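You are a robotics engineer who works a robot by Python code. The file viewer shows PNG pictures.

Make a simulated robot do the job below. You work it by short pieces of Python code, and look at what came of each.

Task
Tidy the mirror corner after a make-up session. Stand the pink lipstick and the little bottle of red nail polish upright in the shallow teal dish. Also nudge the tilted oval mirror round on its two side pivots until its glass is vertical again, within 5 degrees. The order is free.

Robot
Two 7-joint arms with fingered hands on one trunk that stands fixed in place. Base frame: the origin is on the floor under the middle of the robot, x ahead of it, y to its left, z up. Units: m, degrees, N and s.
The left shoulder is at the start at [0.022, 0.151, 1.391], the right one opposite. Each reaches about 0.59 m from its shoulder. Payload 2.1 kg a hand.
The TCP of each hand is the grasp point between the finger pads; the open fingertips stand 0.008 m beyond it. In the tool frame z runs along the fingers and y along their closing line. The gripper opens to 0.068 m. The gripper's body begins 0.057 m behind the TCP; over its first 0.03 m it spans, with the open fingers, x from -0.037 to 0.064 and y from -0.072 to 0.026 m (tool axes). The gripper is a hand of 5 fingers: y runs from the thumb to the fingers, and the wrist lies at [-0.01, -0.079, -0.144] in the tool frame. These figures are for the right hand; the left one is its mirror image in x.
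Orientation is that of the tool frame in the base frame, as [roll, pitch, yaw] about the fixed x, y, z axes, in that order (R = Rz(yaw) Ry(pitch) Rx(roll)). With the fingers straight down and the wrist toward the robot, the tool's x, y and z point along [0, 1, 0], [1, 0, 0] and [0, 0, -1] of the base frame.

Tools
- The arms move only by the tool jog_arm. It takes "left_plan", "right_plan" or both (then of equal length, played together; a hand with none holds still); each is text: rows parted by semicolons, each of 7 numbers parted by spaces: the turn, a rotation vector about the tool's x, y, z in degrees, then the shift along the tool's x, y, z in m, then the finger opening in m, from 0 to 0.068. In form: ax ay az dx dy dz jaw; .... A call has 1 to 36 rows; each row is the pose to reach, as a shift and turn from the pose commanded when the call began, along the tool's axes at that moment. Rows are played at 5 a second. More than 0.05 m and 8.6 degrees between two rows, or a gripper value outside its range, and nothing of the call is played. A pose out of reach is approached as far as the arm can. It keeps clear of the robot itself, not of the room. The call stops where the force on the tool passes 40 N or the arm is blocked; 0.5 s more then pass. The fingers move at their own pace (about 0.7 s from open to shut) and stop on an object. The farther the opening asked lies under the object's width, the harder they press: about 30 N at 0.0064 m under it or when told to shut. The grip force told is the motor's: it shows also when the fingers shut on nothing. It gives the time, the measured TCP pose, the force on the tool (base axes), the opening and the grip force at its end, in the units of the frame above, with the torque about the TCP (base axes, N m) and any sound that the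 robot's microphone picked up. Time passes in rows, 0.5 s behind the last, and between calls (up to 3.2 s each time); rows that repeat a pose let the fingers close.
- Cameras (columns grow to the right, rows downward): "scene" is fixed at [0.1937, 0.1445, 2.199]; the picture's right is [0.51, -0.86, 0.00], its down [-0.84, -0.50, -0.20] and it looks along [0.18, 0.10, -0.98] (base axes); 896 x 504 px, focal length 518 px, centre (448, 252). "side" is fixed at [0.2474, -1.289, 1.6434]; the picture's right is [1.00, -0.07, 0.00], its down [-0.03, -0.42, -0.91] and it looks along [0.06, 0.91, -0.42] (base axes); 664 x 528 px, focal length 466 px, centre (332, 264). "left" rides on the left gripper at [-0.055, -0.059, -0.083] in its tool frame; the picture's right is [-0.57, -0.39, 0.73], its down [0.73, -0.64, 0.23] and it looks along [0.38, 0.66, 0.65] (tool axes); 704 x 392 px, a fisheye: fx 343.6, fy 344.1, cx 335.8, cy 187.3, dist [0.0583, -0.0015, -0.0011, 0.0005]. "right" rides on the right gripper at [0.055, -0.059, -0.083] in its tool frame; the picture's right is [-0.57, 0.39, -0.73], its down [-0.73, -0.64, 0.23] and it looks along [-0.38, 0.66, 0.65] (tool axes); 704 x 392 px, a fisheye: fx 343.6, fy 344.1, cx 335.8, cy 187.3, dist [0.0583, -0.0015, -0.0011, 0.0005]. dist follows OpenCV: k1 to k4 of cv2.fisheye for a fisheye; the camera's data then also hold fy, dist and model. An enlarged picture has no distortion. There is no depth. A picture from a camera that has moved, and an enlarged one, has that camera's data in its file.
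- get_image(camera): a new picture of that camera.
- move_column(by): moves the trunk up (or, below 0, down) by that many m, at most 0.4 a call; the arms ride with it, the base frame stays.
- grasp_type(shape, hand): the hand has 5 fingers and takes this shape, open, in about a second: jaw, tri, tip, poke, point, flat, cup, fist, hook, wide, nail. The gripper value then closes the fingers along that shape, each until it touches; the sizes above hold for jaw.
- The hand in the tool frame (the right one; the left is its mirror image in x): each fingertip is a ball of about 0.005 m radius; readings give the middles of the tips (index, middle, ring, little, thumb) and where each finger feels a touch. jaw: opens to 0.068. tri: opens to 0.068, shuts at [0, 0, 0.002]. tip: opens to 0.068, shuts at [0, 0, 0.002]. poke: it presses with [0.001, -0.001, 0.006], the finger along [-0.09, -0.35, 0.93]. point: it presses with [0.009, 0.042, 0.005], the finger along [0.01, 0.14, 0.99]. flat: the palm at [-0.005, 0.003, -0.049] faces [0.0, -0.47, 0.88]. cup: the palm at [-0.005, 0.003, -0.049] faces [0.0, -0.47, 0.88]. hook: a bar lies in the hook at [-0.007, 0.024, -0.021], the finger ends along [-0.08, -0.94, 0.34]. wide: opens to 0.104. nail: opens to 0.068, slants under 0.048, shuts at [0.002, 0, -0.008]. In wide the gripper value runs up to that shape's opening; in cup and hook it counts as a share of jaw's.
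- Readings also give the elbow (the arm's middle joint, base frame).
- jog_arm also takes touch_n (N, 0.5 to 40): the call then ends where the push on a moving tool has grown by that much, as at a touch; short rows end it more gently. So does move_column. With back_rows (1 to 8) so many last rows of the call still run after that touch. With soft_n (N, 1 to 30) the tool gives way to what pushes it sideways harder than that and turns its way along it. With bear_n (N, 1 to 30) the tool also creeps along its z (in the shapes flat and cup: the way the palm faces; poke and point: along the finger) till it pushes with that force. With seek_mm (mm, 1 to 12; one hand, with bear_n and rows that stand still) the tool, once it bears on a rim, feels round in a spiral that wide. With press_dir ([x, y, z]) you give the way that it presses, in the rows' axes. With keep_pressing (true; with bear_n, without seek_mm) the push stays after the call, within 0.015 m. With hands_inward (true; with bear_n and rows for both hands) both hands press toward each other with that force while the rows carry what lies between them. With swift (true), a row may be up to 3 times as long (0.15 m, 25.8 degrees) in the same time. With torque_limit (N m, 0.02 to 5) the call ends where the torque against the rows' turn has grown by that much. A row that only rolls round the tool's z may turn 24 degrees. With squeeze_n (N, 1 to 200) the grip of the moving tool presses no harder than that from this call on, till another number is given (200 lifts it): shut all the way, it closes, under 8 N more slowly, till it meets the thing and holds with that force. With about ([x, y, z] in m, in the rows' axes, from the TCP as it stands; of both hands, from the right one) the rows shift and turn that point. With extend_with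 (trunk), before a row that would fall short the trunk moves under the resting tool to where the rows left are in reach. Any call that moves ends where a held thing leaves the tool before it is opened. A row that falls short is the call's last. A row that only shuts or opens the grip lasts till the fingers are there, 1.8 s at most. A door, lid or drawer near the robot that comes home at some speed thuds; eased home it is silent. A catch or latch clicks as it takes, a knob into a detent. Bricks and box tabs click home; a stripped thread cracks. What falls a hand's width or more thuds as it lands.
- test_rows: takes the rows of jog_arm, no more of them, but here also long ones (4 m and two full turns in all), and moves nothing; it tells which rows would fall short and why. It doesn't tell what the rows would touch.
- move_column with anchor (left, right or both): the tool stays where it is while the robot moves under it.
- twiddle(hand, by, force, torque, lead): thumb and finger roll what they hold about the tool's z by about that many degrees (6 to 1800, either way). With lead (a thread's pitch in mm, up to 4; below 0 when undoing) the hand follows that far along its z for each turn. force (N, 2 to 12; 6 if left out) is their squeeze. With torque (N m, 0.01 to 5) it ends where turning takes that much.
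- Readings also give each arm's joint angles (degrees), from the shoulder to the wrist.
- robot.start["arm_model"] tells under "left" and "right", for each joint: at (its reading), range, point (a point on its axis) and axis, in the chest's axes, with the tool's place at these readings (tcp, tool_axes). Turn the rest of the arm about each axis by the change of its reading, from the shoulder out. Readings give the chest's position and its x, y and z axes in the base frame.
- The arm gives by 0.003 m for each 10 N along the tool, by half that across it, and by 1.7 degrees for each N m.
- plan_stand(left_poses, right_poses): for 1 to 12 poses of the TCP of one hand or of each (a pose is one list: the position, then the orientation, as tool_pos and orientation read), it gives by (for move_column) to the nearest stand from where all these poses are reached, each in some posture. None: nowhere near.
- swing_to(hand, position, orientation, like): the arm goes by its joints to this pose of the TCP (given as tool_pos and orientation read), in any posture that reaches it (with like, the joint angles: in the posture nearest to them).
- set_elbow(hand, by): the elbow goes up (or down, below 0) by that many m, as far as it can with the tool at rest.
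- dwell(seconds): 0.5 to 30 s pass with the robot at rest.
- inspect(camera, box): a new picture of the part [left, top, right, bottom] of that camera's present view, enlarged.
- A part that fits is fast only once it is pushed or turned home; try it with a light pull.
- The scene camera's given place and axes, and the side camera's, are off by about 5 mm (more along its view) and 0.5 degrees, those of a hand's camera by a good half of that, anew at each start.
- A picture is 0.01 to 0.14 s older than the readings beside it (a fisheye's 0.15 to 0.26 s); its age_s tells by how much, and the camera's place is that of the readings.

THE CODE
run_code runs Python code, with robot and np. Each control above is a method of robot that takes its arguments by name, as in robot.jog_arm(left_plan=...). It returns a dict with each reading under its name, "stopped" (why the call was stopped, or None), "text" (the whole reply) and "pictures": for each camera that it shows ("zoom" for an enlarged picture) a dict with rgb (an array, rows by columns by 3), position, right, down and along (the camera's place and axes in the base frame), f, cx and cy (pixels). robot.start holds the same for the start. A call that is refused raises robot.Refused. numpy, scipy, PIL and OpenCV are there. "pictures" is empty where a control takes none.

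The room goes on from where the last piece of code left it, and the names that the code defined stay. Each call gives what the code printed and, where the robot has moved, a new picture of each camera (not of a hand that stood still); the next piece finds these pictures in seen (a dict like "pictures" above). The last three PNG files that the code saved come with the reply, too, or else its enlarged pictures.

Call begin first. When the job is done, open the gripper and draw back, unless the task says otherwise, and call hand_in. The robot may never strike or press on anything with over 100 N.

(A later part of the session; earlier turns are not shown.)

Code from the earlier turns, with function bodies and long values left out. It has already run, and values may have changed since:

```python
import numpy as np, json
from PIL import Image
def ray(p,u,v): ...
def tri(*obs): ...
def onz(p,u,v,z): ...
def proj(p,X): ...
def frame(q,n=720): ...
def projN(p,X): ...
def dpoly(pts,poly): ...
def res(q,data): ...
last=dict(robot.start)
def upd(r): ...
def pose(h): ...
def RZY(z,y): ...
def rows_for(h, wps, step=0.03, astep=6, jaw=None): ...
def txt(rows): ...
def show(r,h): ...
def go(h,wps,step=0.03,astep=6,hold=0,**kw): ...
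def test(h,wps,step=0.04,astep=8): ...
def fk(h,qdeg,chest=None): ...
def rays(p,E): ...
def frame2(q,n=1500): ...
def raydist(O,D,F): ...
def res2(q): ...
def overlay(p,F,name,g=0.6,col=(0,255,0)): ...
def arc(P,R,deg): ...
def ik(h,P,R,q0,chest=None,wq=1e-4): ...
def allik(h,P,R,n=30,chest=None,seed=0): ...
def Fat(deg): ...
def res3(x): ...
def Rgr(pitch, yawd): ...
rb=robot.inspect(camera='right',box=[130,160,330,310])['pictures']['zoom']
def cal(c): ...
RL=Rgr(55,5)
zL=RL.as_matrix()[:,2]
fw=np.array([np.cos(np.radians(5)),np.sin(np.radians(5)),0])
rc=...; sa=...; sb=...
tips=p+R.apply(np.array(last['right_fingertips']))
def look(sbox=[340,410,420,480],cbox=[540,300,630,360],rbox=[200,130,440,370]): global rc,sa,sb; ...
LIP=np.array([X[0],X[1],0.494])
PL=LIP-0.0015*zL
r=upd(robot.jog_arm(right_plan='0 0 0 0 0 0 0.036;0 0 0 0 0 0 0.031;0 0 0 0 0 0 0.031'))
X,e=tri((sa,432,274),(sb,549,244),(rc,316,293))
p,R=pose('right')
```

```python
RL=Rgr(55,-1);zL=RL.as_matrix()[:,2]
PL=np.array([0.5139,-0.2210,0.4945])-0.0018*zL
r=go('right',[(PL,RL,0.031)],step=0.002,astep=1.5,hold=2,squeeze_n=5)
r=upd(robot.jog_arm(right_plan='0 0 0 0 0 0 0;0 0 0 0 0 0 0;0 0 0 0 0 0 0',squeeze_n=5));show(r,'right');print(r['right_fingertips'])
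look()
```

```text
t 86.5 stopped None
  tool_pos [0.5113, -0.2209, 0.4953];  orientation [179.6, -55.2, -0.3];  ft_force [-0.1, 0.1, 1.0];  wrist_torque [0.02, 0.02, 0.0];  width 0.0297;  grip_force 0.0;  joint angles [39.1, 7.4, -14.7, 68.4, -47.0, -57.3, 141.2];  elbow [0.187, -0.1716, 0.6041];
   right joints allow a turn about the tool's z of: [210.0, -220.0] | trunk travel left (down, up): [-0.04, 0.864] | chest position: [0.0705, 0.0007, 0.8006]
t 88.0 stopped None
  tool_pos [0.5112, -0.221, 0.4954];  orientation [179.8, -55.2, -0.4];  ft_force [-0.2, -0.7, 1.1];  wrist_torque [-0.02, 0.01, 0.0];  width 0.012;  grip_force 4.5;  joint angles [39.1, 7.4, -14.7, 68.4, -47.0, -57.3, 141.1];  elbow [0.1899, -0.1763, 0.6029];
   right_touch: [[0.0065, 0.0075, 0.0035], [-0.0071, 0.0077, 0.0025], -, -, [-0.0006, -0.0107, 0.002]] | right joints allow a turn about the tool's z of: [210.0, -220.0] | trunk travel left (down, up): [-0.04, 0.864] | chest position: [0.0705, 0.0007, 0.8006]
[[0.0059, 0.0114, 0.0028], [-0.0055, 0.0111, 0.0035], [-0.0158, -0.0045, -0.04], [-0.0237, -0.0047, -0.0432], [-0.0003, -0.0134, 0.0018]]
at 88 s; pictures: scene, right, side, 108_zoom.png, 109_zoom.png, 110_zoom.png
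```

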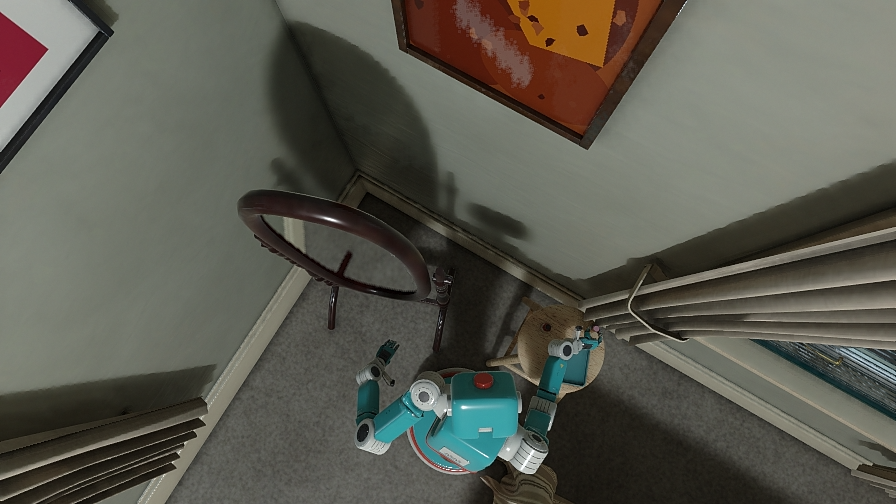

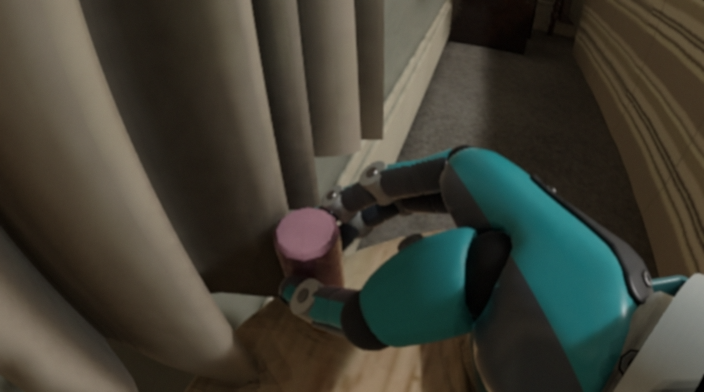

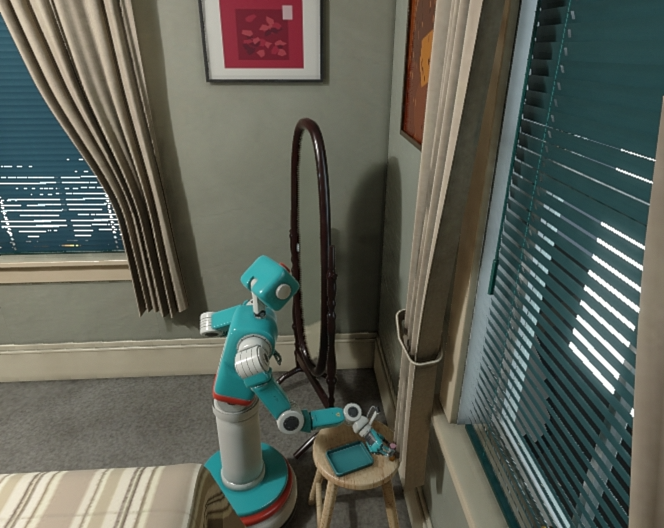

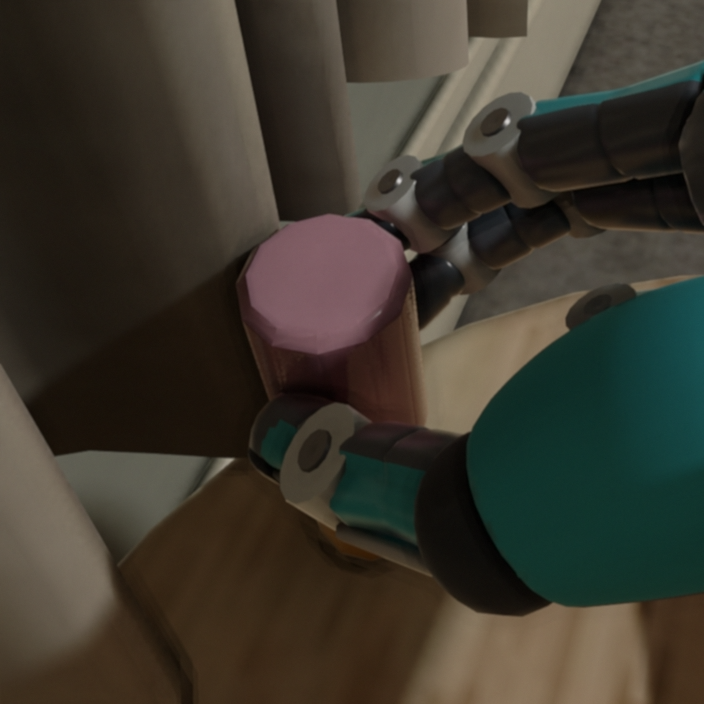

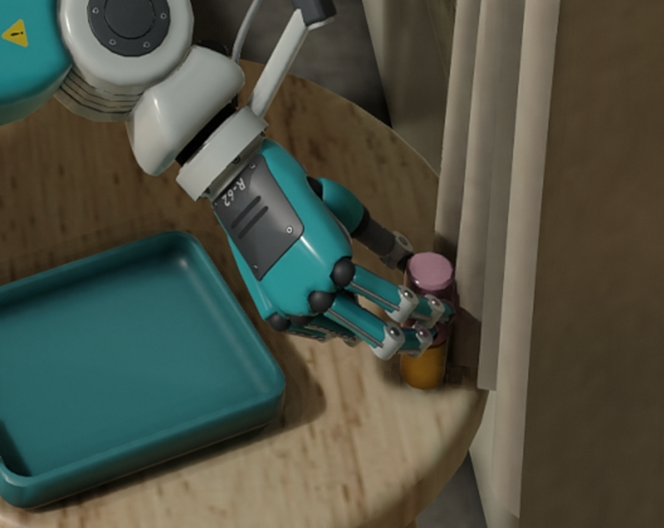

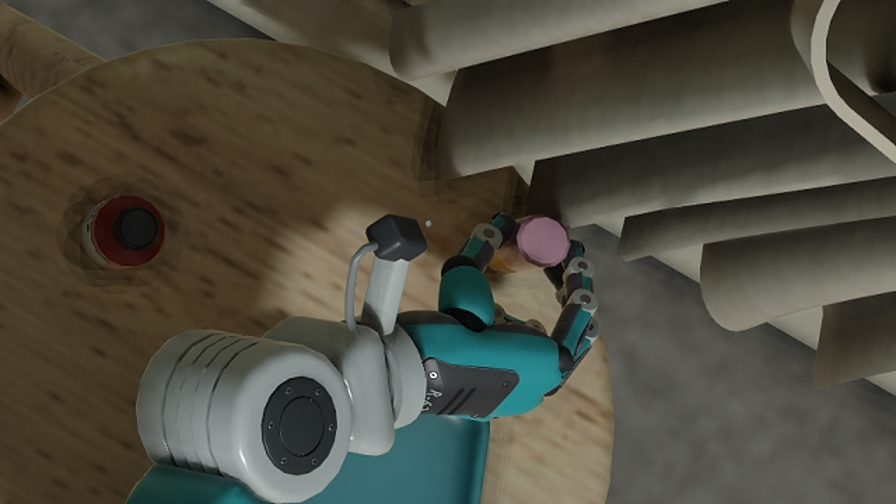

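```python
pG,RG=pose('right');rcG=rc
r=go('right',[(pG+[-0.001,0,0.005],RG,0.0),(pG+[-0.018,0.002,0.014],RG,0.0)],step=0.003,hold=1);print(r['right_fingertips'])
look()
```

```text
t 90.2 stopped None
  tool_pos [0.4945, -0.2186, 0.5082];  orientation [179.8, -55.2, -0.4];  ft_force [-0.2, -0.4, 0.0];  wrist_torque [0.03, 0.0, 0.0];  width 0.0116;  grip_force 5.1;  joint angles [34.5, 11.2, -18.0, 80.5, -42.3, -64.3, 138.5];  elbow [0.1763, -0.1836, 0.5951];
   right_touch: [[0.0056, 0.0084, 0.0028], [-0.0059, 0.007, 0.003], -, -, [0.0008, -0.0124, 0.002]] | right joints allow a turn about the tool's z of: [210.0, -210.0] | trunk travel left (down, up): [-0.04, 0.864] | chest position: [0.0704, 0.0006, 0.8005]
[[0.0059, 0.0114, 0.0028], [-0.0057, 0.0098, 0.003], [-0.0158, -0.0047, -0.0424], [-0.0243, -0.0049, -0.0456], [0.0007, -0.0154, 0.0017]]
at 90 s; pictures: scene, right, side, 113_zoom.png, 114_zoom.png, 115_zoom.png
```

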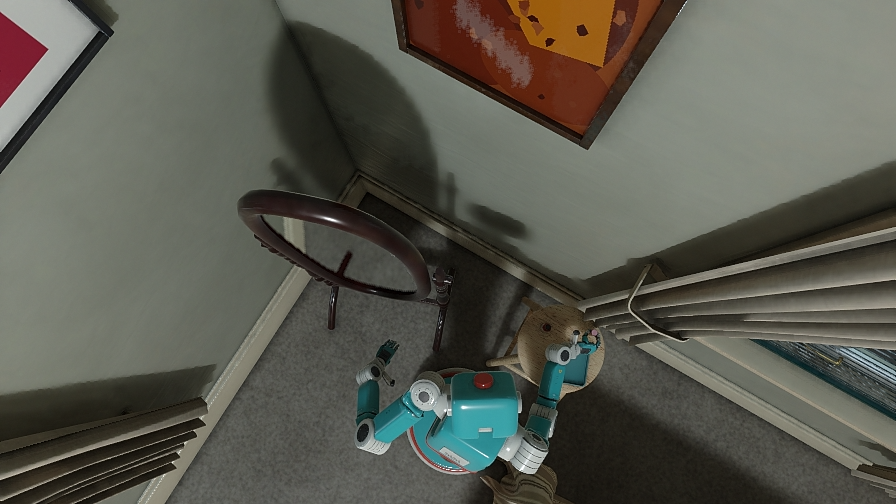

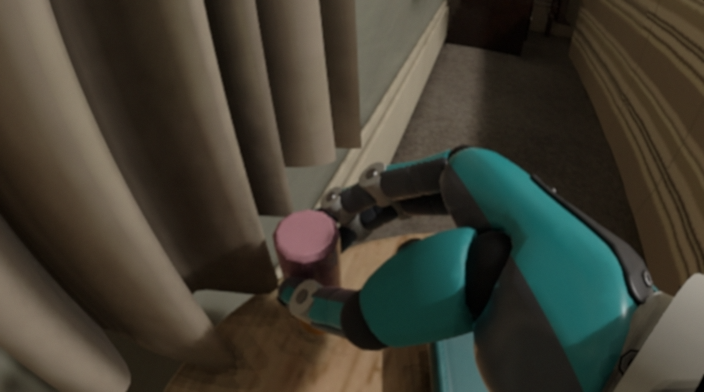

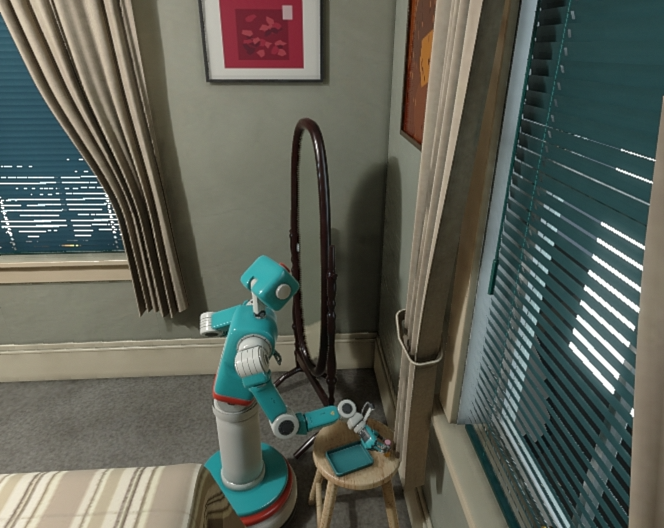

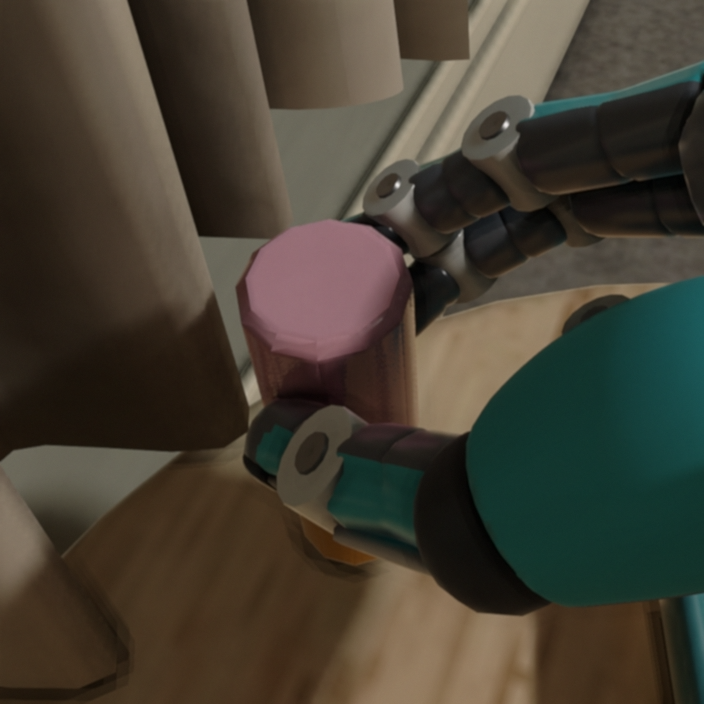

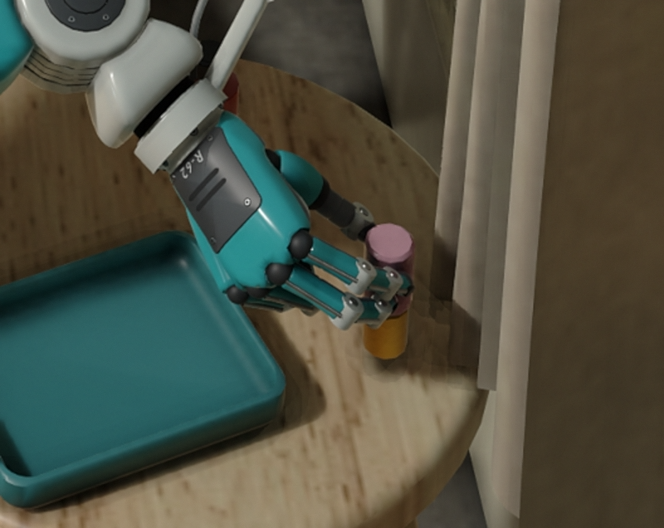

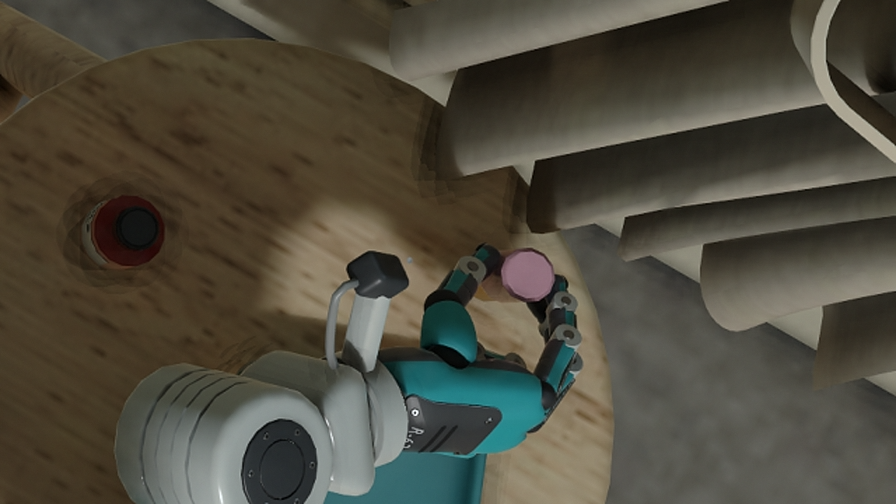

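```python
DC=np.array([0.3785,-0.2146]);du=np.array([0.94,0.34]);dv=np.array([-0.34,0.94])
tl=DC+0.026*du-0.004*dv;print(tl)
r=go('right',[([0.485,-0.217,0.535],RG,0.0),([tl[0]-0.002,tl[1]-0.002,0.535],RG,0.0),([tl[0]-0.002,tl[1]-0.002,0.510],RG,0.0)],step=0.006,hold=1);print(r['right_fingertips'])
look(sbox=[315,415,395,485],cbox=[530,325,620,390],rbox=[180,130,440,390])
```

```text
[ 0.4043 -0.2095]
t 95.4 stopped None
  tool_pos [0.4012, -0.2114, 0.5096];  orientation [179.6, -55.2, -0.3];  ft_force [-0.1, 0.2, -0.6];  wrist_torque [-0.01, 0.0, -0.02];  width 0.0101;  grip_force 5.2;  joint angles [11.3, 16.1, -18.6, 109.6, -45.2, -72.8, 138.4];  elbow [0.0886, -0.201, 0.5829];
   right_touch: [[0.0067, 0.0084, 0.0025], [-0.0064, 0.008, 0.0023], -, -, [0.0001, -0.012, 0.0027]] | right joints allow a turn about the tool's z of: [220.0, -190.0] | trunk travel left (down, up): [-0.04, 0.864] | chest position: [0.07, 0.001, 0.8001]
[[0.0067, 0.0116, 0.0025], [-0.0055, 0.0102, 0.0029], [-0.0158, -0.0047, -0.0424], [-0.0243, -0.0049, -0.0456], [0.0003, -0.0138, 0.0033]]
at 95 s; pictures: scene, right, side, 118_zoom.png, 119_zoom.png, 120_zoom.png
```

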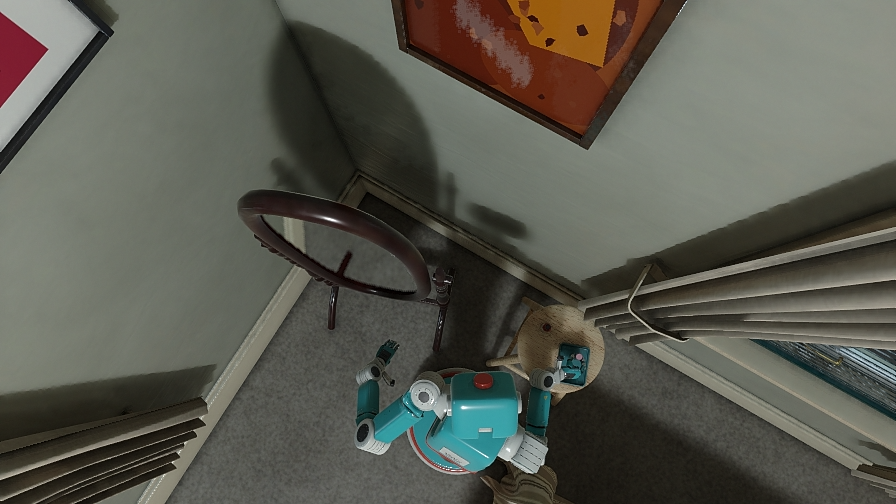

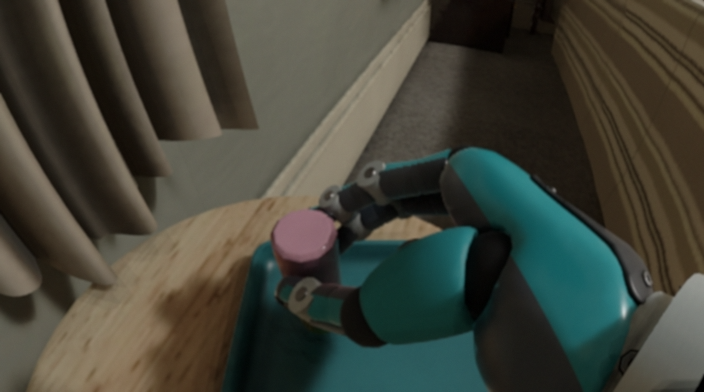

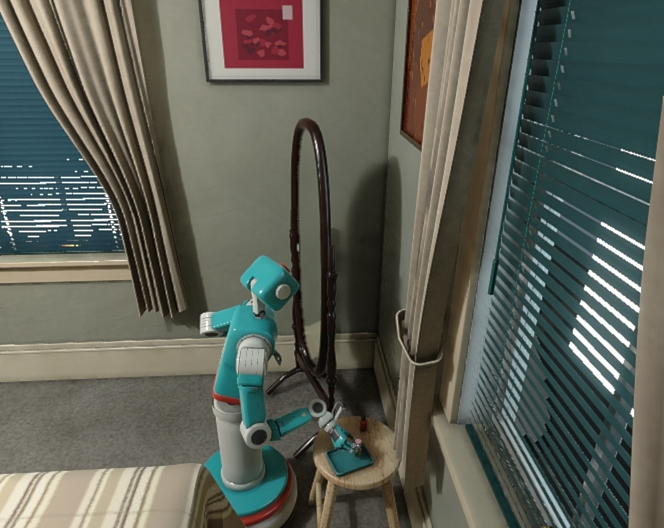

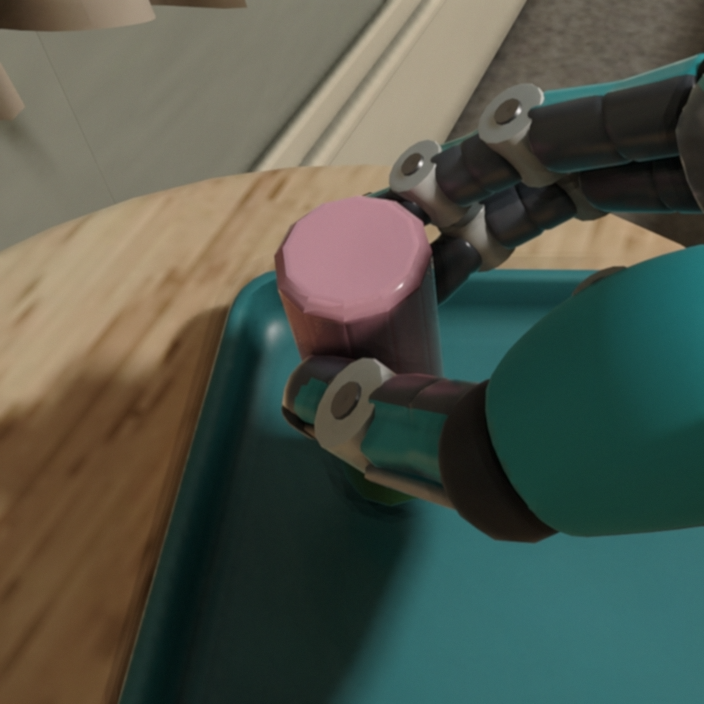

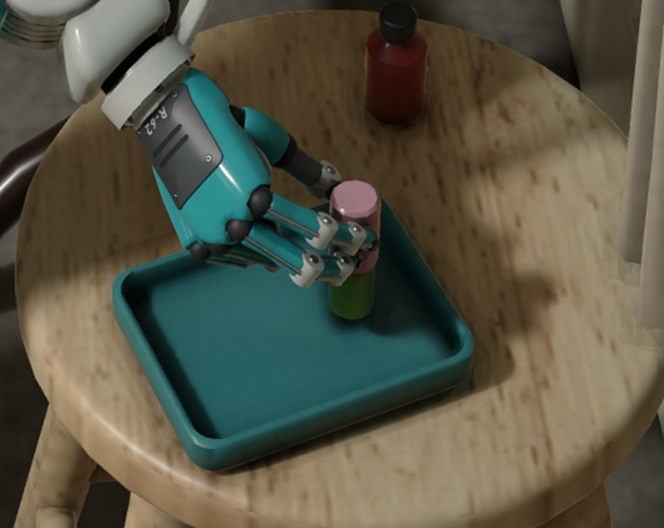

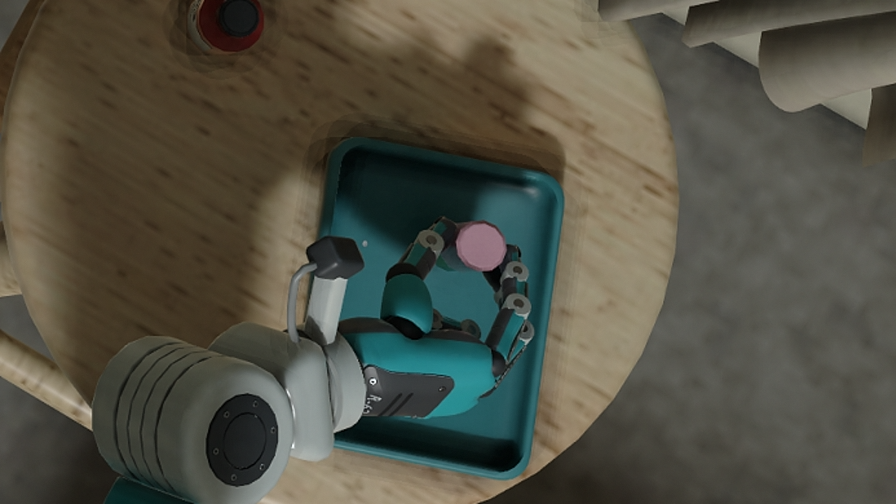

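```python
X,e=tri((sa,355,196),(sb,480,245),(rc,353,253));print(X,e)
B=X-[0,0,0.0578];print('vertical base would be at',proj(sa,B),proj(sb,B),proj(rc,B))
p,R=pose('right')
r=go('right',[(p+[0,0,-0.008],RG,0.0)],step=0.002,hold=1,touch_n=1.5)
p,R=pose('right')
r=go('right',[(p+[0,0,-0.007],RG,0.0)],step=0.0007,touch_n=1.5);print(r['right_fingertips'])
look(sbox=[315,415,395,485],cbox=[530,325,620,390],rbox=[180,130,440,390])
```

```text
[ 0.405  -0.2073  0.5263] [0.0009, 0.0024, 0.0022]
vertical base would be at [352.4295 300.5534] [442.3682 249.077 ] [378.7296 457.7548]
t 96.5 stopped None
  tool_pos [0.4021, -0.2121, 0.5026];  orientation [179.8, -55.2, -0.4];  ft_force [-0.7, 0.7, -0.5];  wrist_torque [0.01, 0.02, 0.03];  width 0.0101;  grip_force 4.7;  joint angles [11.7, 17.0, -19.9, 107.3, -45.5, -72.3, 141.1];  elbow [0.0903, -0.2056, 0.5819];
   right_touch: [[0.0067, 0.0085, 0.0024], [-0.0065, 0.0079, 0.0032], -, -, [0.0004, -0.0121, 0.0028]] | right joints allow a turn about the tool's z of: [220.0, -210.0] | trunk travel left (down, up): [-0.04, 0.864] | chest position: [0.07, 0.0009, 0.8002]
t 99.0 stopped stopped in row 10 (right hand): the force on the tool changed by as much as was asked; the commanded pose now lies on the row's line, as far along as the tool got
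  tool_pos [0.4018, -0.2113, 0.4986];  orientation [179.8, -55.2, -0.4];  ft_force [0.4, 0.4, 1.0];  wrist_torque [-0.01, -0.01, 0.01];  width 0.0102;  grip_force 5.1;  joint angles [11.7, 16.7, -19.9, 106.0, -46.0, -71.4, 142.0];  elbow [0.092, -0.204, 0.5816];
   right_touch: [[0.0058, 0.0076, 0.0029], [-0.0049, 0.0081, 0.0031], -, -, [0.0011, -0.0127, 0.0036]] | right joints allow a turn about the tool's z of: [220.0, -210.0] | trunk travel left (down, up): [-0.039, 0.864] | chest position: [0.0699, 0.001, 0.8002] | stopped in row 10 (right hand): the force on the tool changed by as much as was asked; the commanded pose now lies on the row's line, as far along as the tool got
[[0.0054, 0.0116, 0.0037], [-0.0053, 0.0105, 0.0036], [-0.0158, -0.0047, -0.0424], [-0.0243, -0.0049, -0.0456], [0.0008, -0.0139, 0.0035]]
at 99 s; pictures: scene, right, side, 124_zoom.png, 125_zoom.png, 126_zoom.png
```

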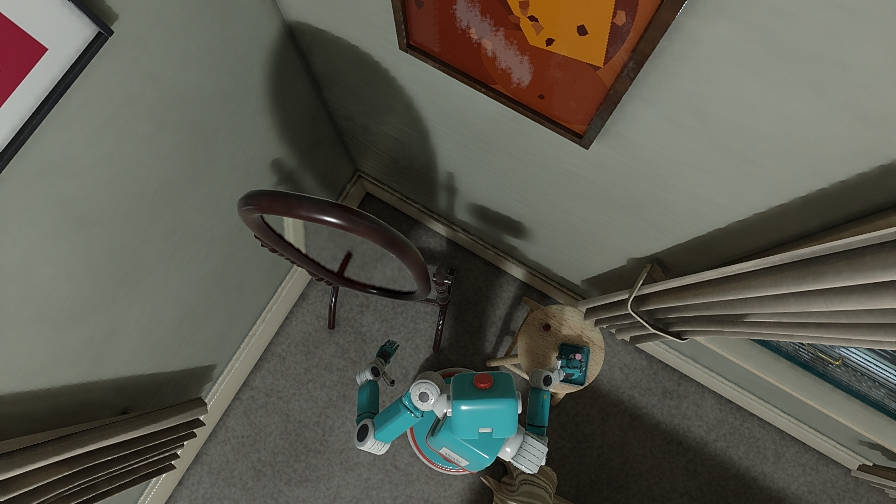

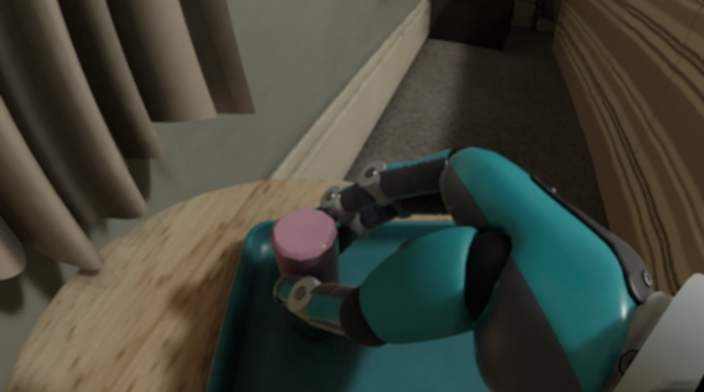

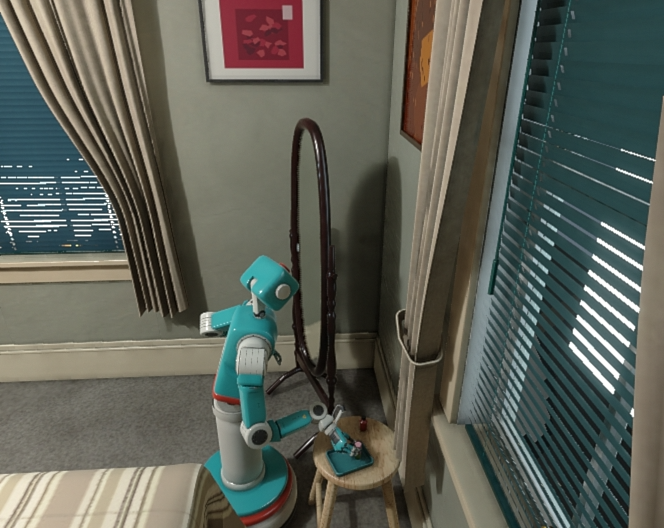

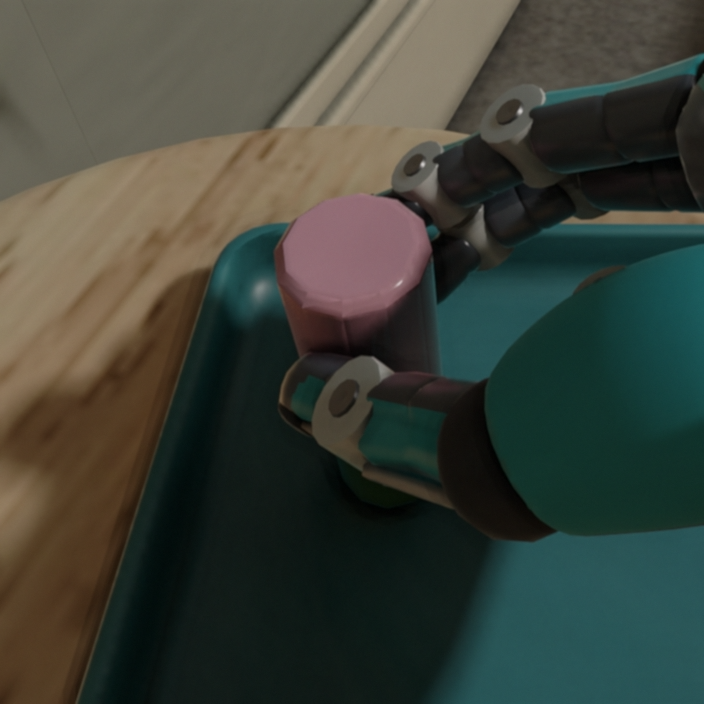

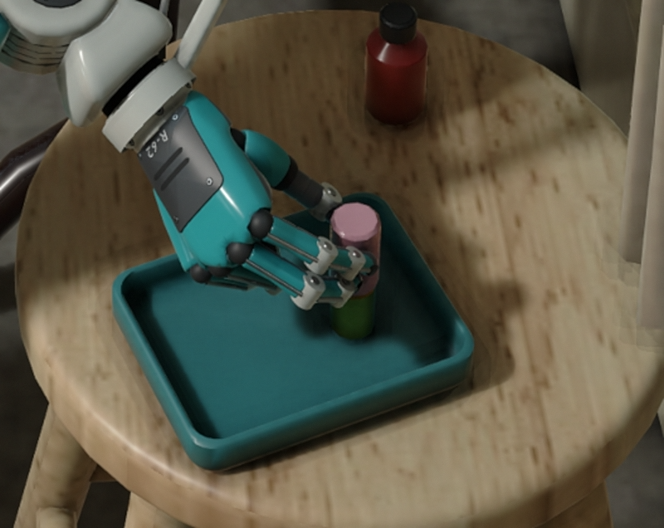

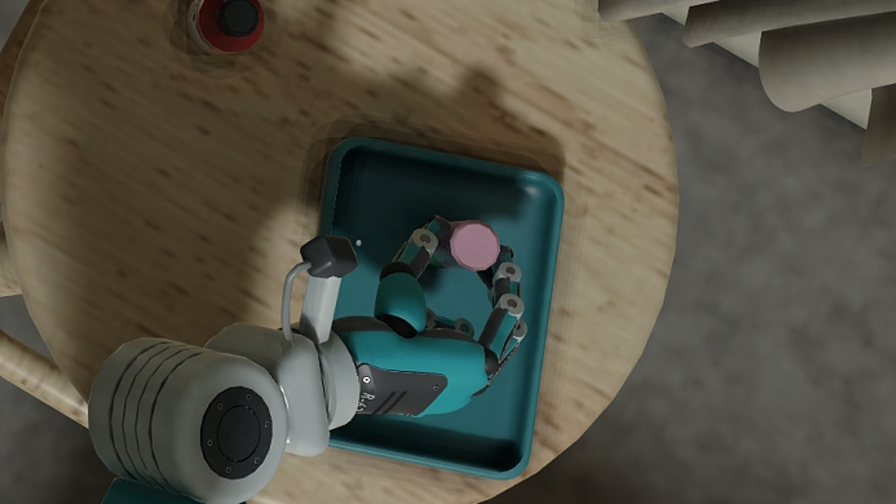

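```python
r=upd(robot.jog_arm(right_plan=txt([[0,0,0,0,0,0,j] for j in (0.018,0.022,0.026,0.030,0.036,0.044,0.044)])));show(r,'right');print(r['right_fingertips'])
look(sbox=[315,415,395,485],cbox=[530,325,620,390],rbox=[180,130,440,390])
```

```text
t 101.7 stopped None
  tool_pos [0.4019, -0.2113, 0.4986];  orientation [179.8, -55.2, -0.4];  ft_force [0.0, -0.3, 0.1];  wrist_torque [0.01, 0.0, -0.03];  width 0.0422;  grip_force 0.1;  joint angles [11.8, 16.7, -19.9, 105.9, -46.0, -71.4, 142.0];  elbow [0.092, -0.204, 0.5816];
   right joints allow a turn about the tool's z of: [220.0, -210.0] | trunk travel left (down, up): [-0.039, 0.864] | chest position: [0.07, 0.001, 0.8002]
[[0.006, 0.0259, 0.0032], [-0.0049, 0.0254, 0.0021], [-0.016, -0.0048, -0.037], [-0.0241, -0.0068, -0.0412], [-0.0009, -0.0267, 0.0024]]
at 102 s; pictures: scene, right, side, 129_zoom.png, 130_zoom.png, 131_zoom.png
```

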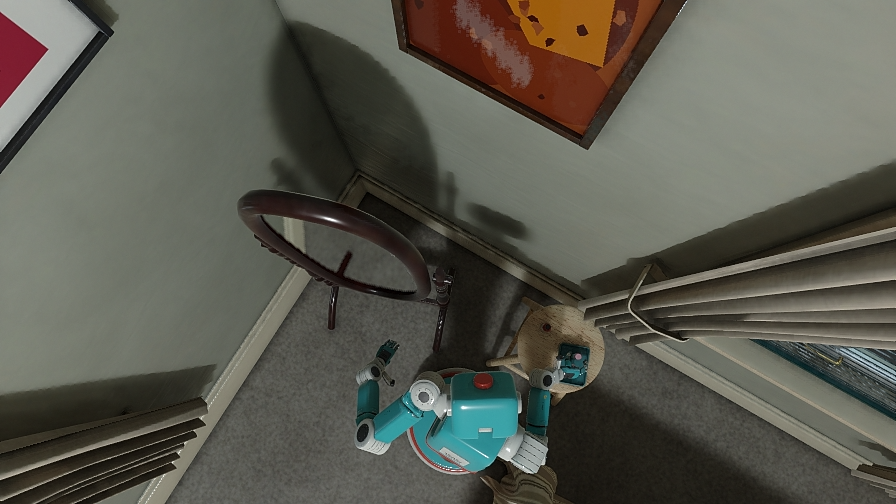

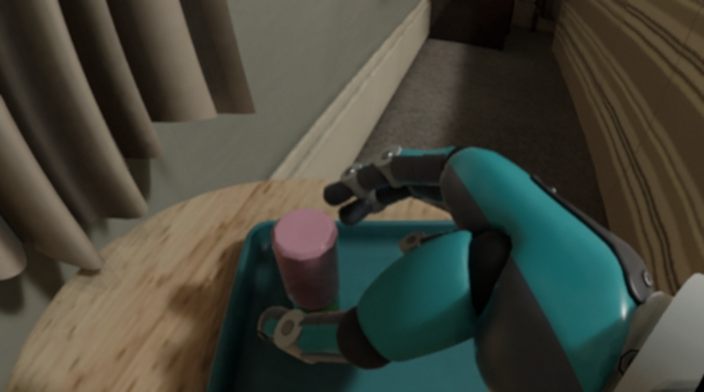

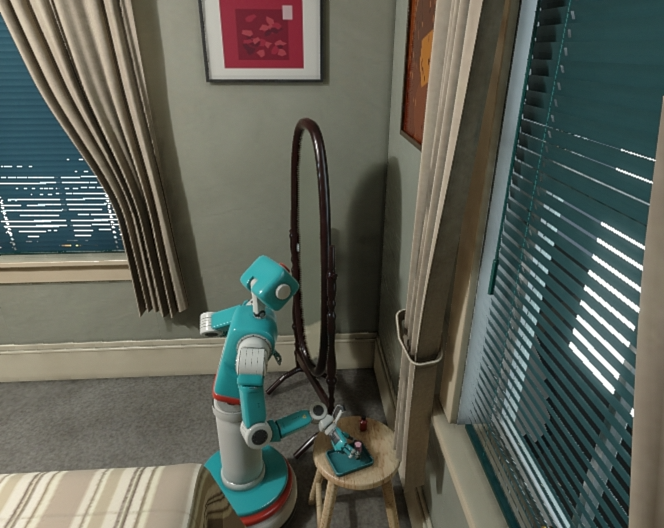

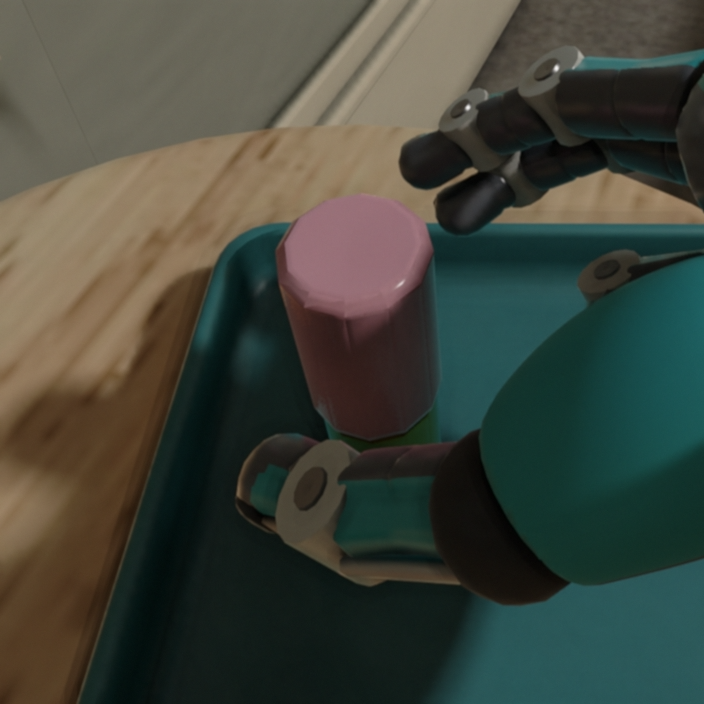

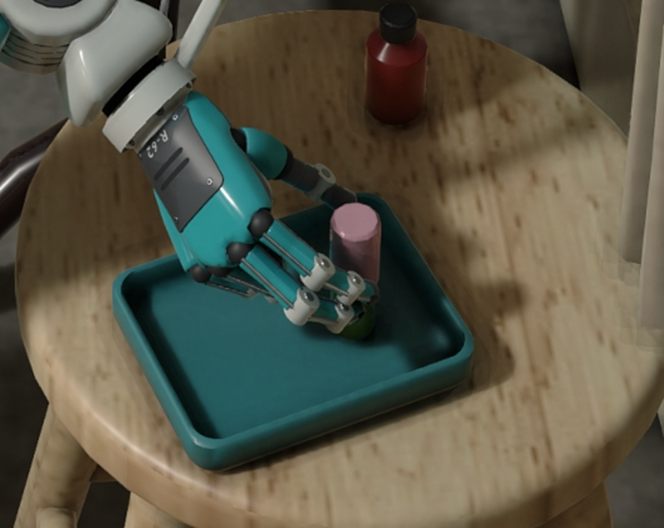

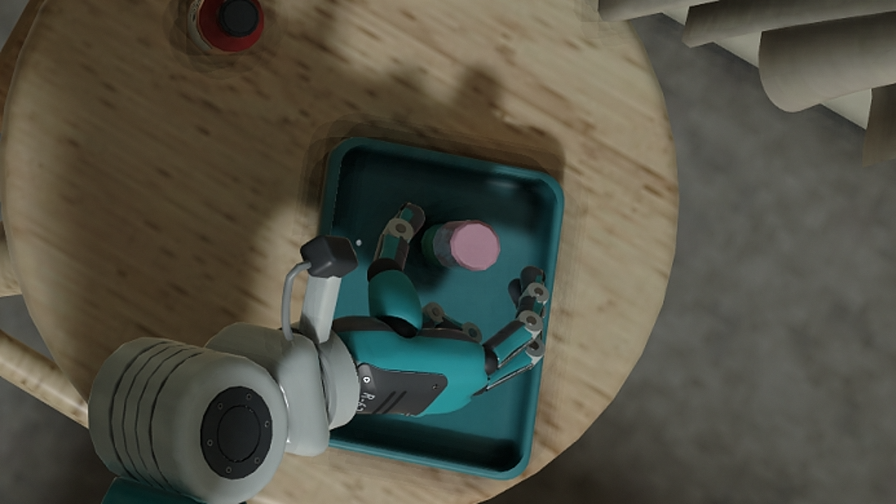

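```python
p,R=pose('right')
r=go('right',[(p+[-0.018,0,0.02],RG,0.044),(p+[-0.022,0,0.06],RG,0.044)],step=0.006)
POL=np.array([0.4396,-0.0823,0.4755]);RP=Rgr(33,20);zP=RP.as_matrix()[:,2]
PP=POL-0.002*zP
tp=DC-0.023*du;print(tp)
w=[(PP-0.09*zP,RP,0.052),(PP-0.055*zP,RP,0.052)]
r=test('right',w+[(PP,RP,0.052),(PP+[0,0,0.05],RP,0.052),([tp[0],tp[1],0.53],RP,0.052),([tp[0],tp[1],0.478],RP,0.052)])
if 'every row' in r['text']:
    r=go('right',w,step=0.01,astep=3,hold=1)
    look(sbox=[320,395,400,470],cbox=[510,300,610,380],rbox=[160,130,420,390])
```

```text
t 104.5 stopped None
  tool_pos [0.381, -0.2108, 0.5577];  orientation [179.8, -55.2, -0.4];  ft_force [-0.4, -0.2, -0.1];  wrist_torque [0.03, -0.02, 0.0];  width 0.0422;  grip_force 0.0;  joint angles [7.9, 17.9, -17.1, 126.2, -42.3, -82.2, 129.0];  elbow [0.0758, -0.2109, 0.5842];
   right joints allow a turn about the tool's z of: [100.0, -170.0] | trunk travel left (down, up): [-0.039, 0.864] | chest position: [0.0699, 0.001, 0.8002]
[ 0.3569 -0.2224]
16 every row is in reach
right fingertips at the last pose, as now bent (base frame): [[0.37, -0.245, 0.479], [0.362, -0.248, 0.473], [0.323, -0.23, 0.5], [0.314, -0.232, 0.499], [0.348, -0.197, 0.476]]
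t 108.2 stopped None
  tool_pos [0.4096, -0.0929, 0.5229];  orientation [-179.8, -33.1, 19.7];  ft_force [-0.6, 0.9, -0.3];  wrist_torque [0.01, -0.02, -0.01];  width 0.0506;  grip_force 0.0;  joint angles [26.4, 7.0, -33.7, 110.3, -33.3, -92.9, 108.2];  elbow [0.1401, -0.1618, 0.5845];
   right joints allow a turn about the tool's z of: [80.0, -360.0] | trunk travel left (down, up): [-0.039, 0.864] | chest position: [0.0703, 0.0014, 0.7997]
at 108 s; pictures: scene, right, side, 136_zoom.png, 137_zoom.png, 138_zoom.png
```

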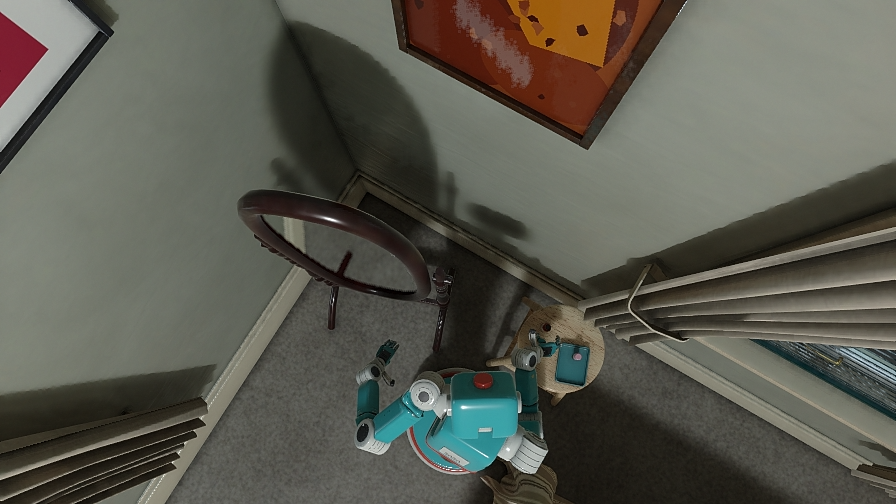

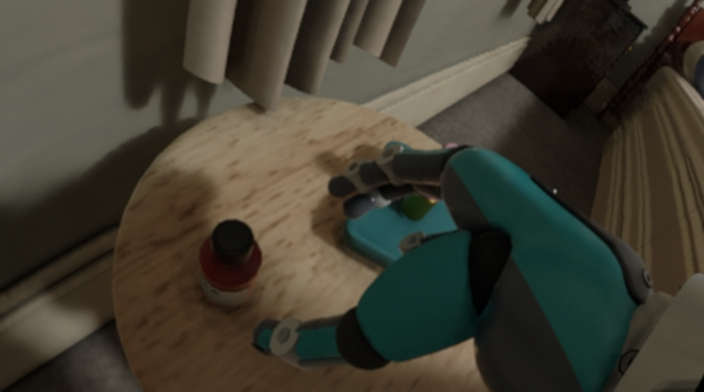

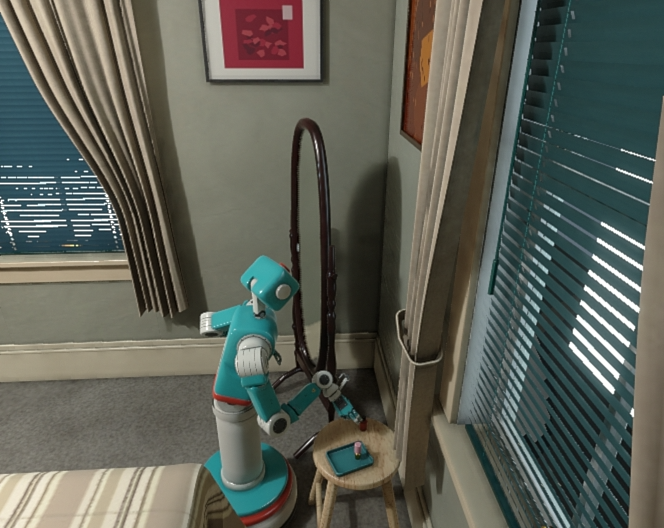

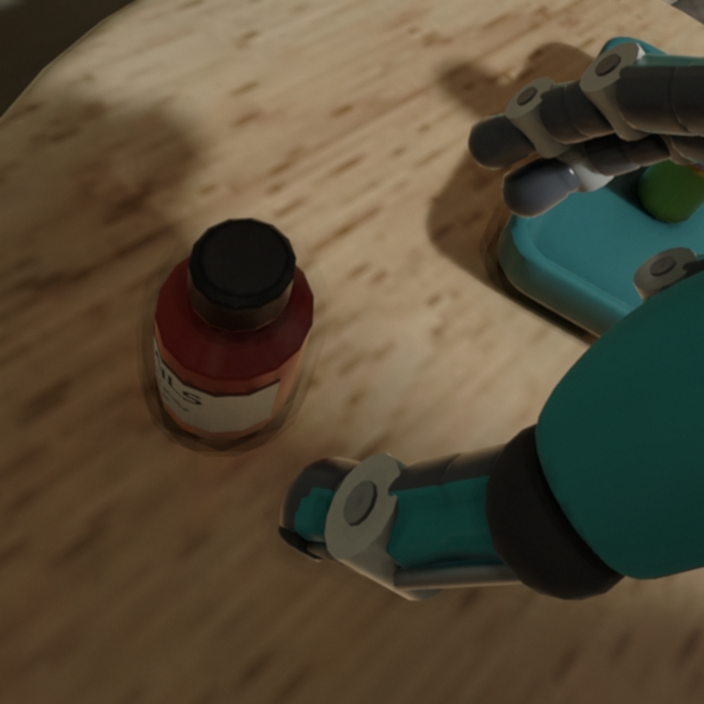

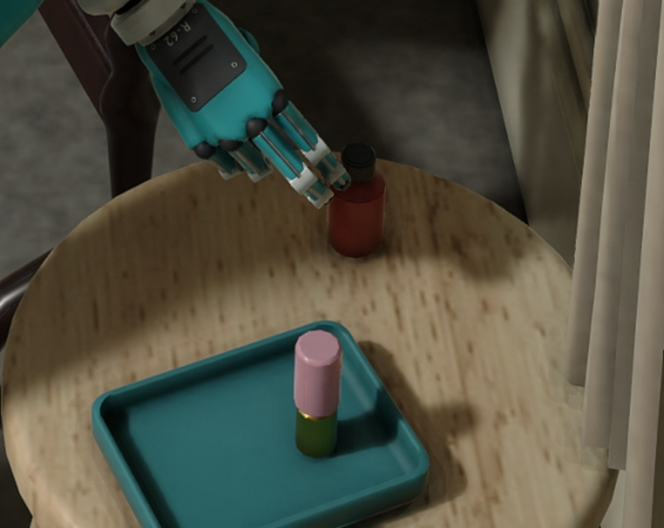

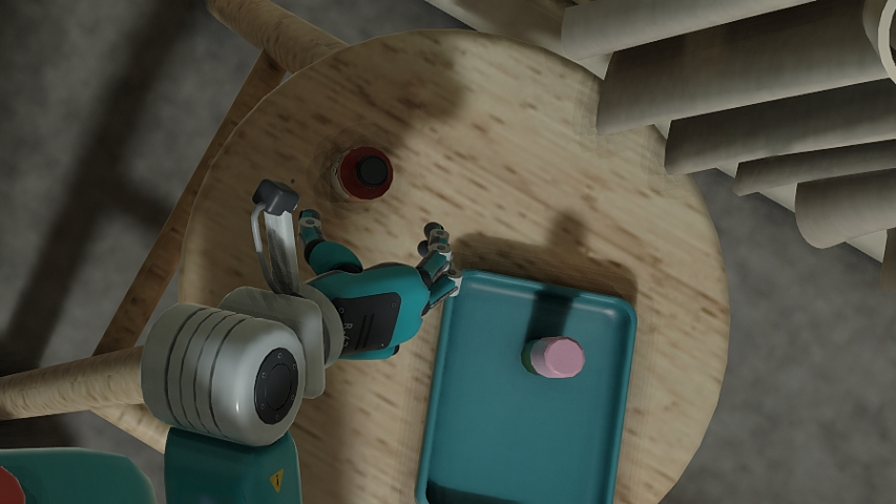

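```python
X,e=tri((sa,359,153),(sb,373,170),(rc,242,257));print(X,e,onz(rc,242,257,0.5058))
POL=np.array([X[0],X[1],0.4755]);PP=POL-0.002*zP
r=go('right',[(PP-0.025*zP,RP,0.052),(PP,RP,0.052)],step=0.004,hold=2,touch_n=2.5);print(r['right_fingertips'])
look(sbox=[330,395,400,455],cbox=[515,305,585,355],rbox=[190,130,450,390])
```

```text
[ 0.4402 -0.0813  0.5055] [0.0006, 0.0015, 0.0016] [ 0.4384 -0.0803  0.5058]
t 111.8 stopped None
  tool_pos [0.4395, -0.0822, 0.4766];  orientation [-179.8, -33.1, 19.7];  ft_force [0.0, -0.1, -0.2];  wrist_torque [0.05, -0.01, 0.03];  width 0.0506;  grip_force 0.1;  joint angles [35.0, 8.0, -41.0, 89.2, -28.8, -83.8, 122.0];  elbow [0.1725, -0.1672, 0.5924];
   right joints allow a turn about the tool's z of: [120.0, -360.0] | trunk travel left (down, up): [-0.039, 0.864] | chest position: [0.0704, 0.0014, 0.8]
[[0.0064, 0.03, 0.0019], [-0.0051, 0.0297, 0.0029], [-0.016, -0.0048, -0.037], [-0.0241, -0.0068, -0.0412], [-0.0006, -0.0308, 0.0016]]
at 112 s; pictures: scene, right, side, 141_zoom.png, 142_zoom.png, 143_zoom.png
```

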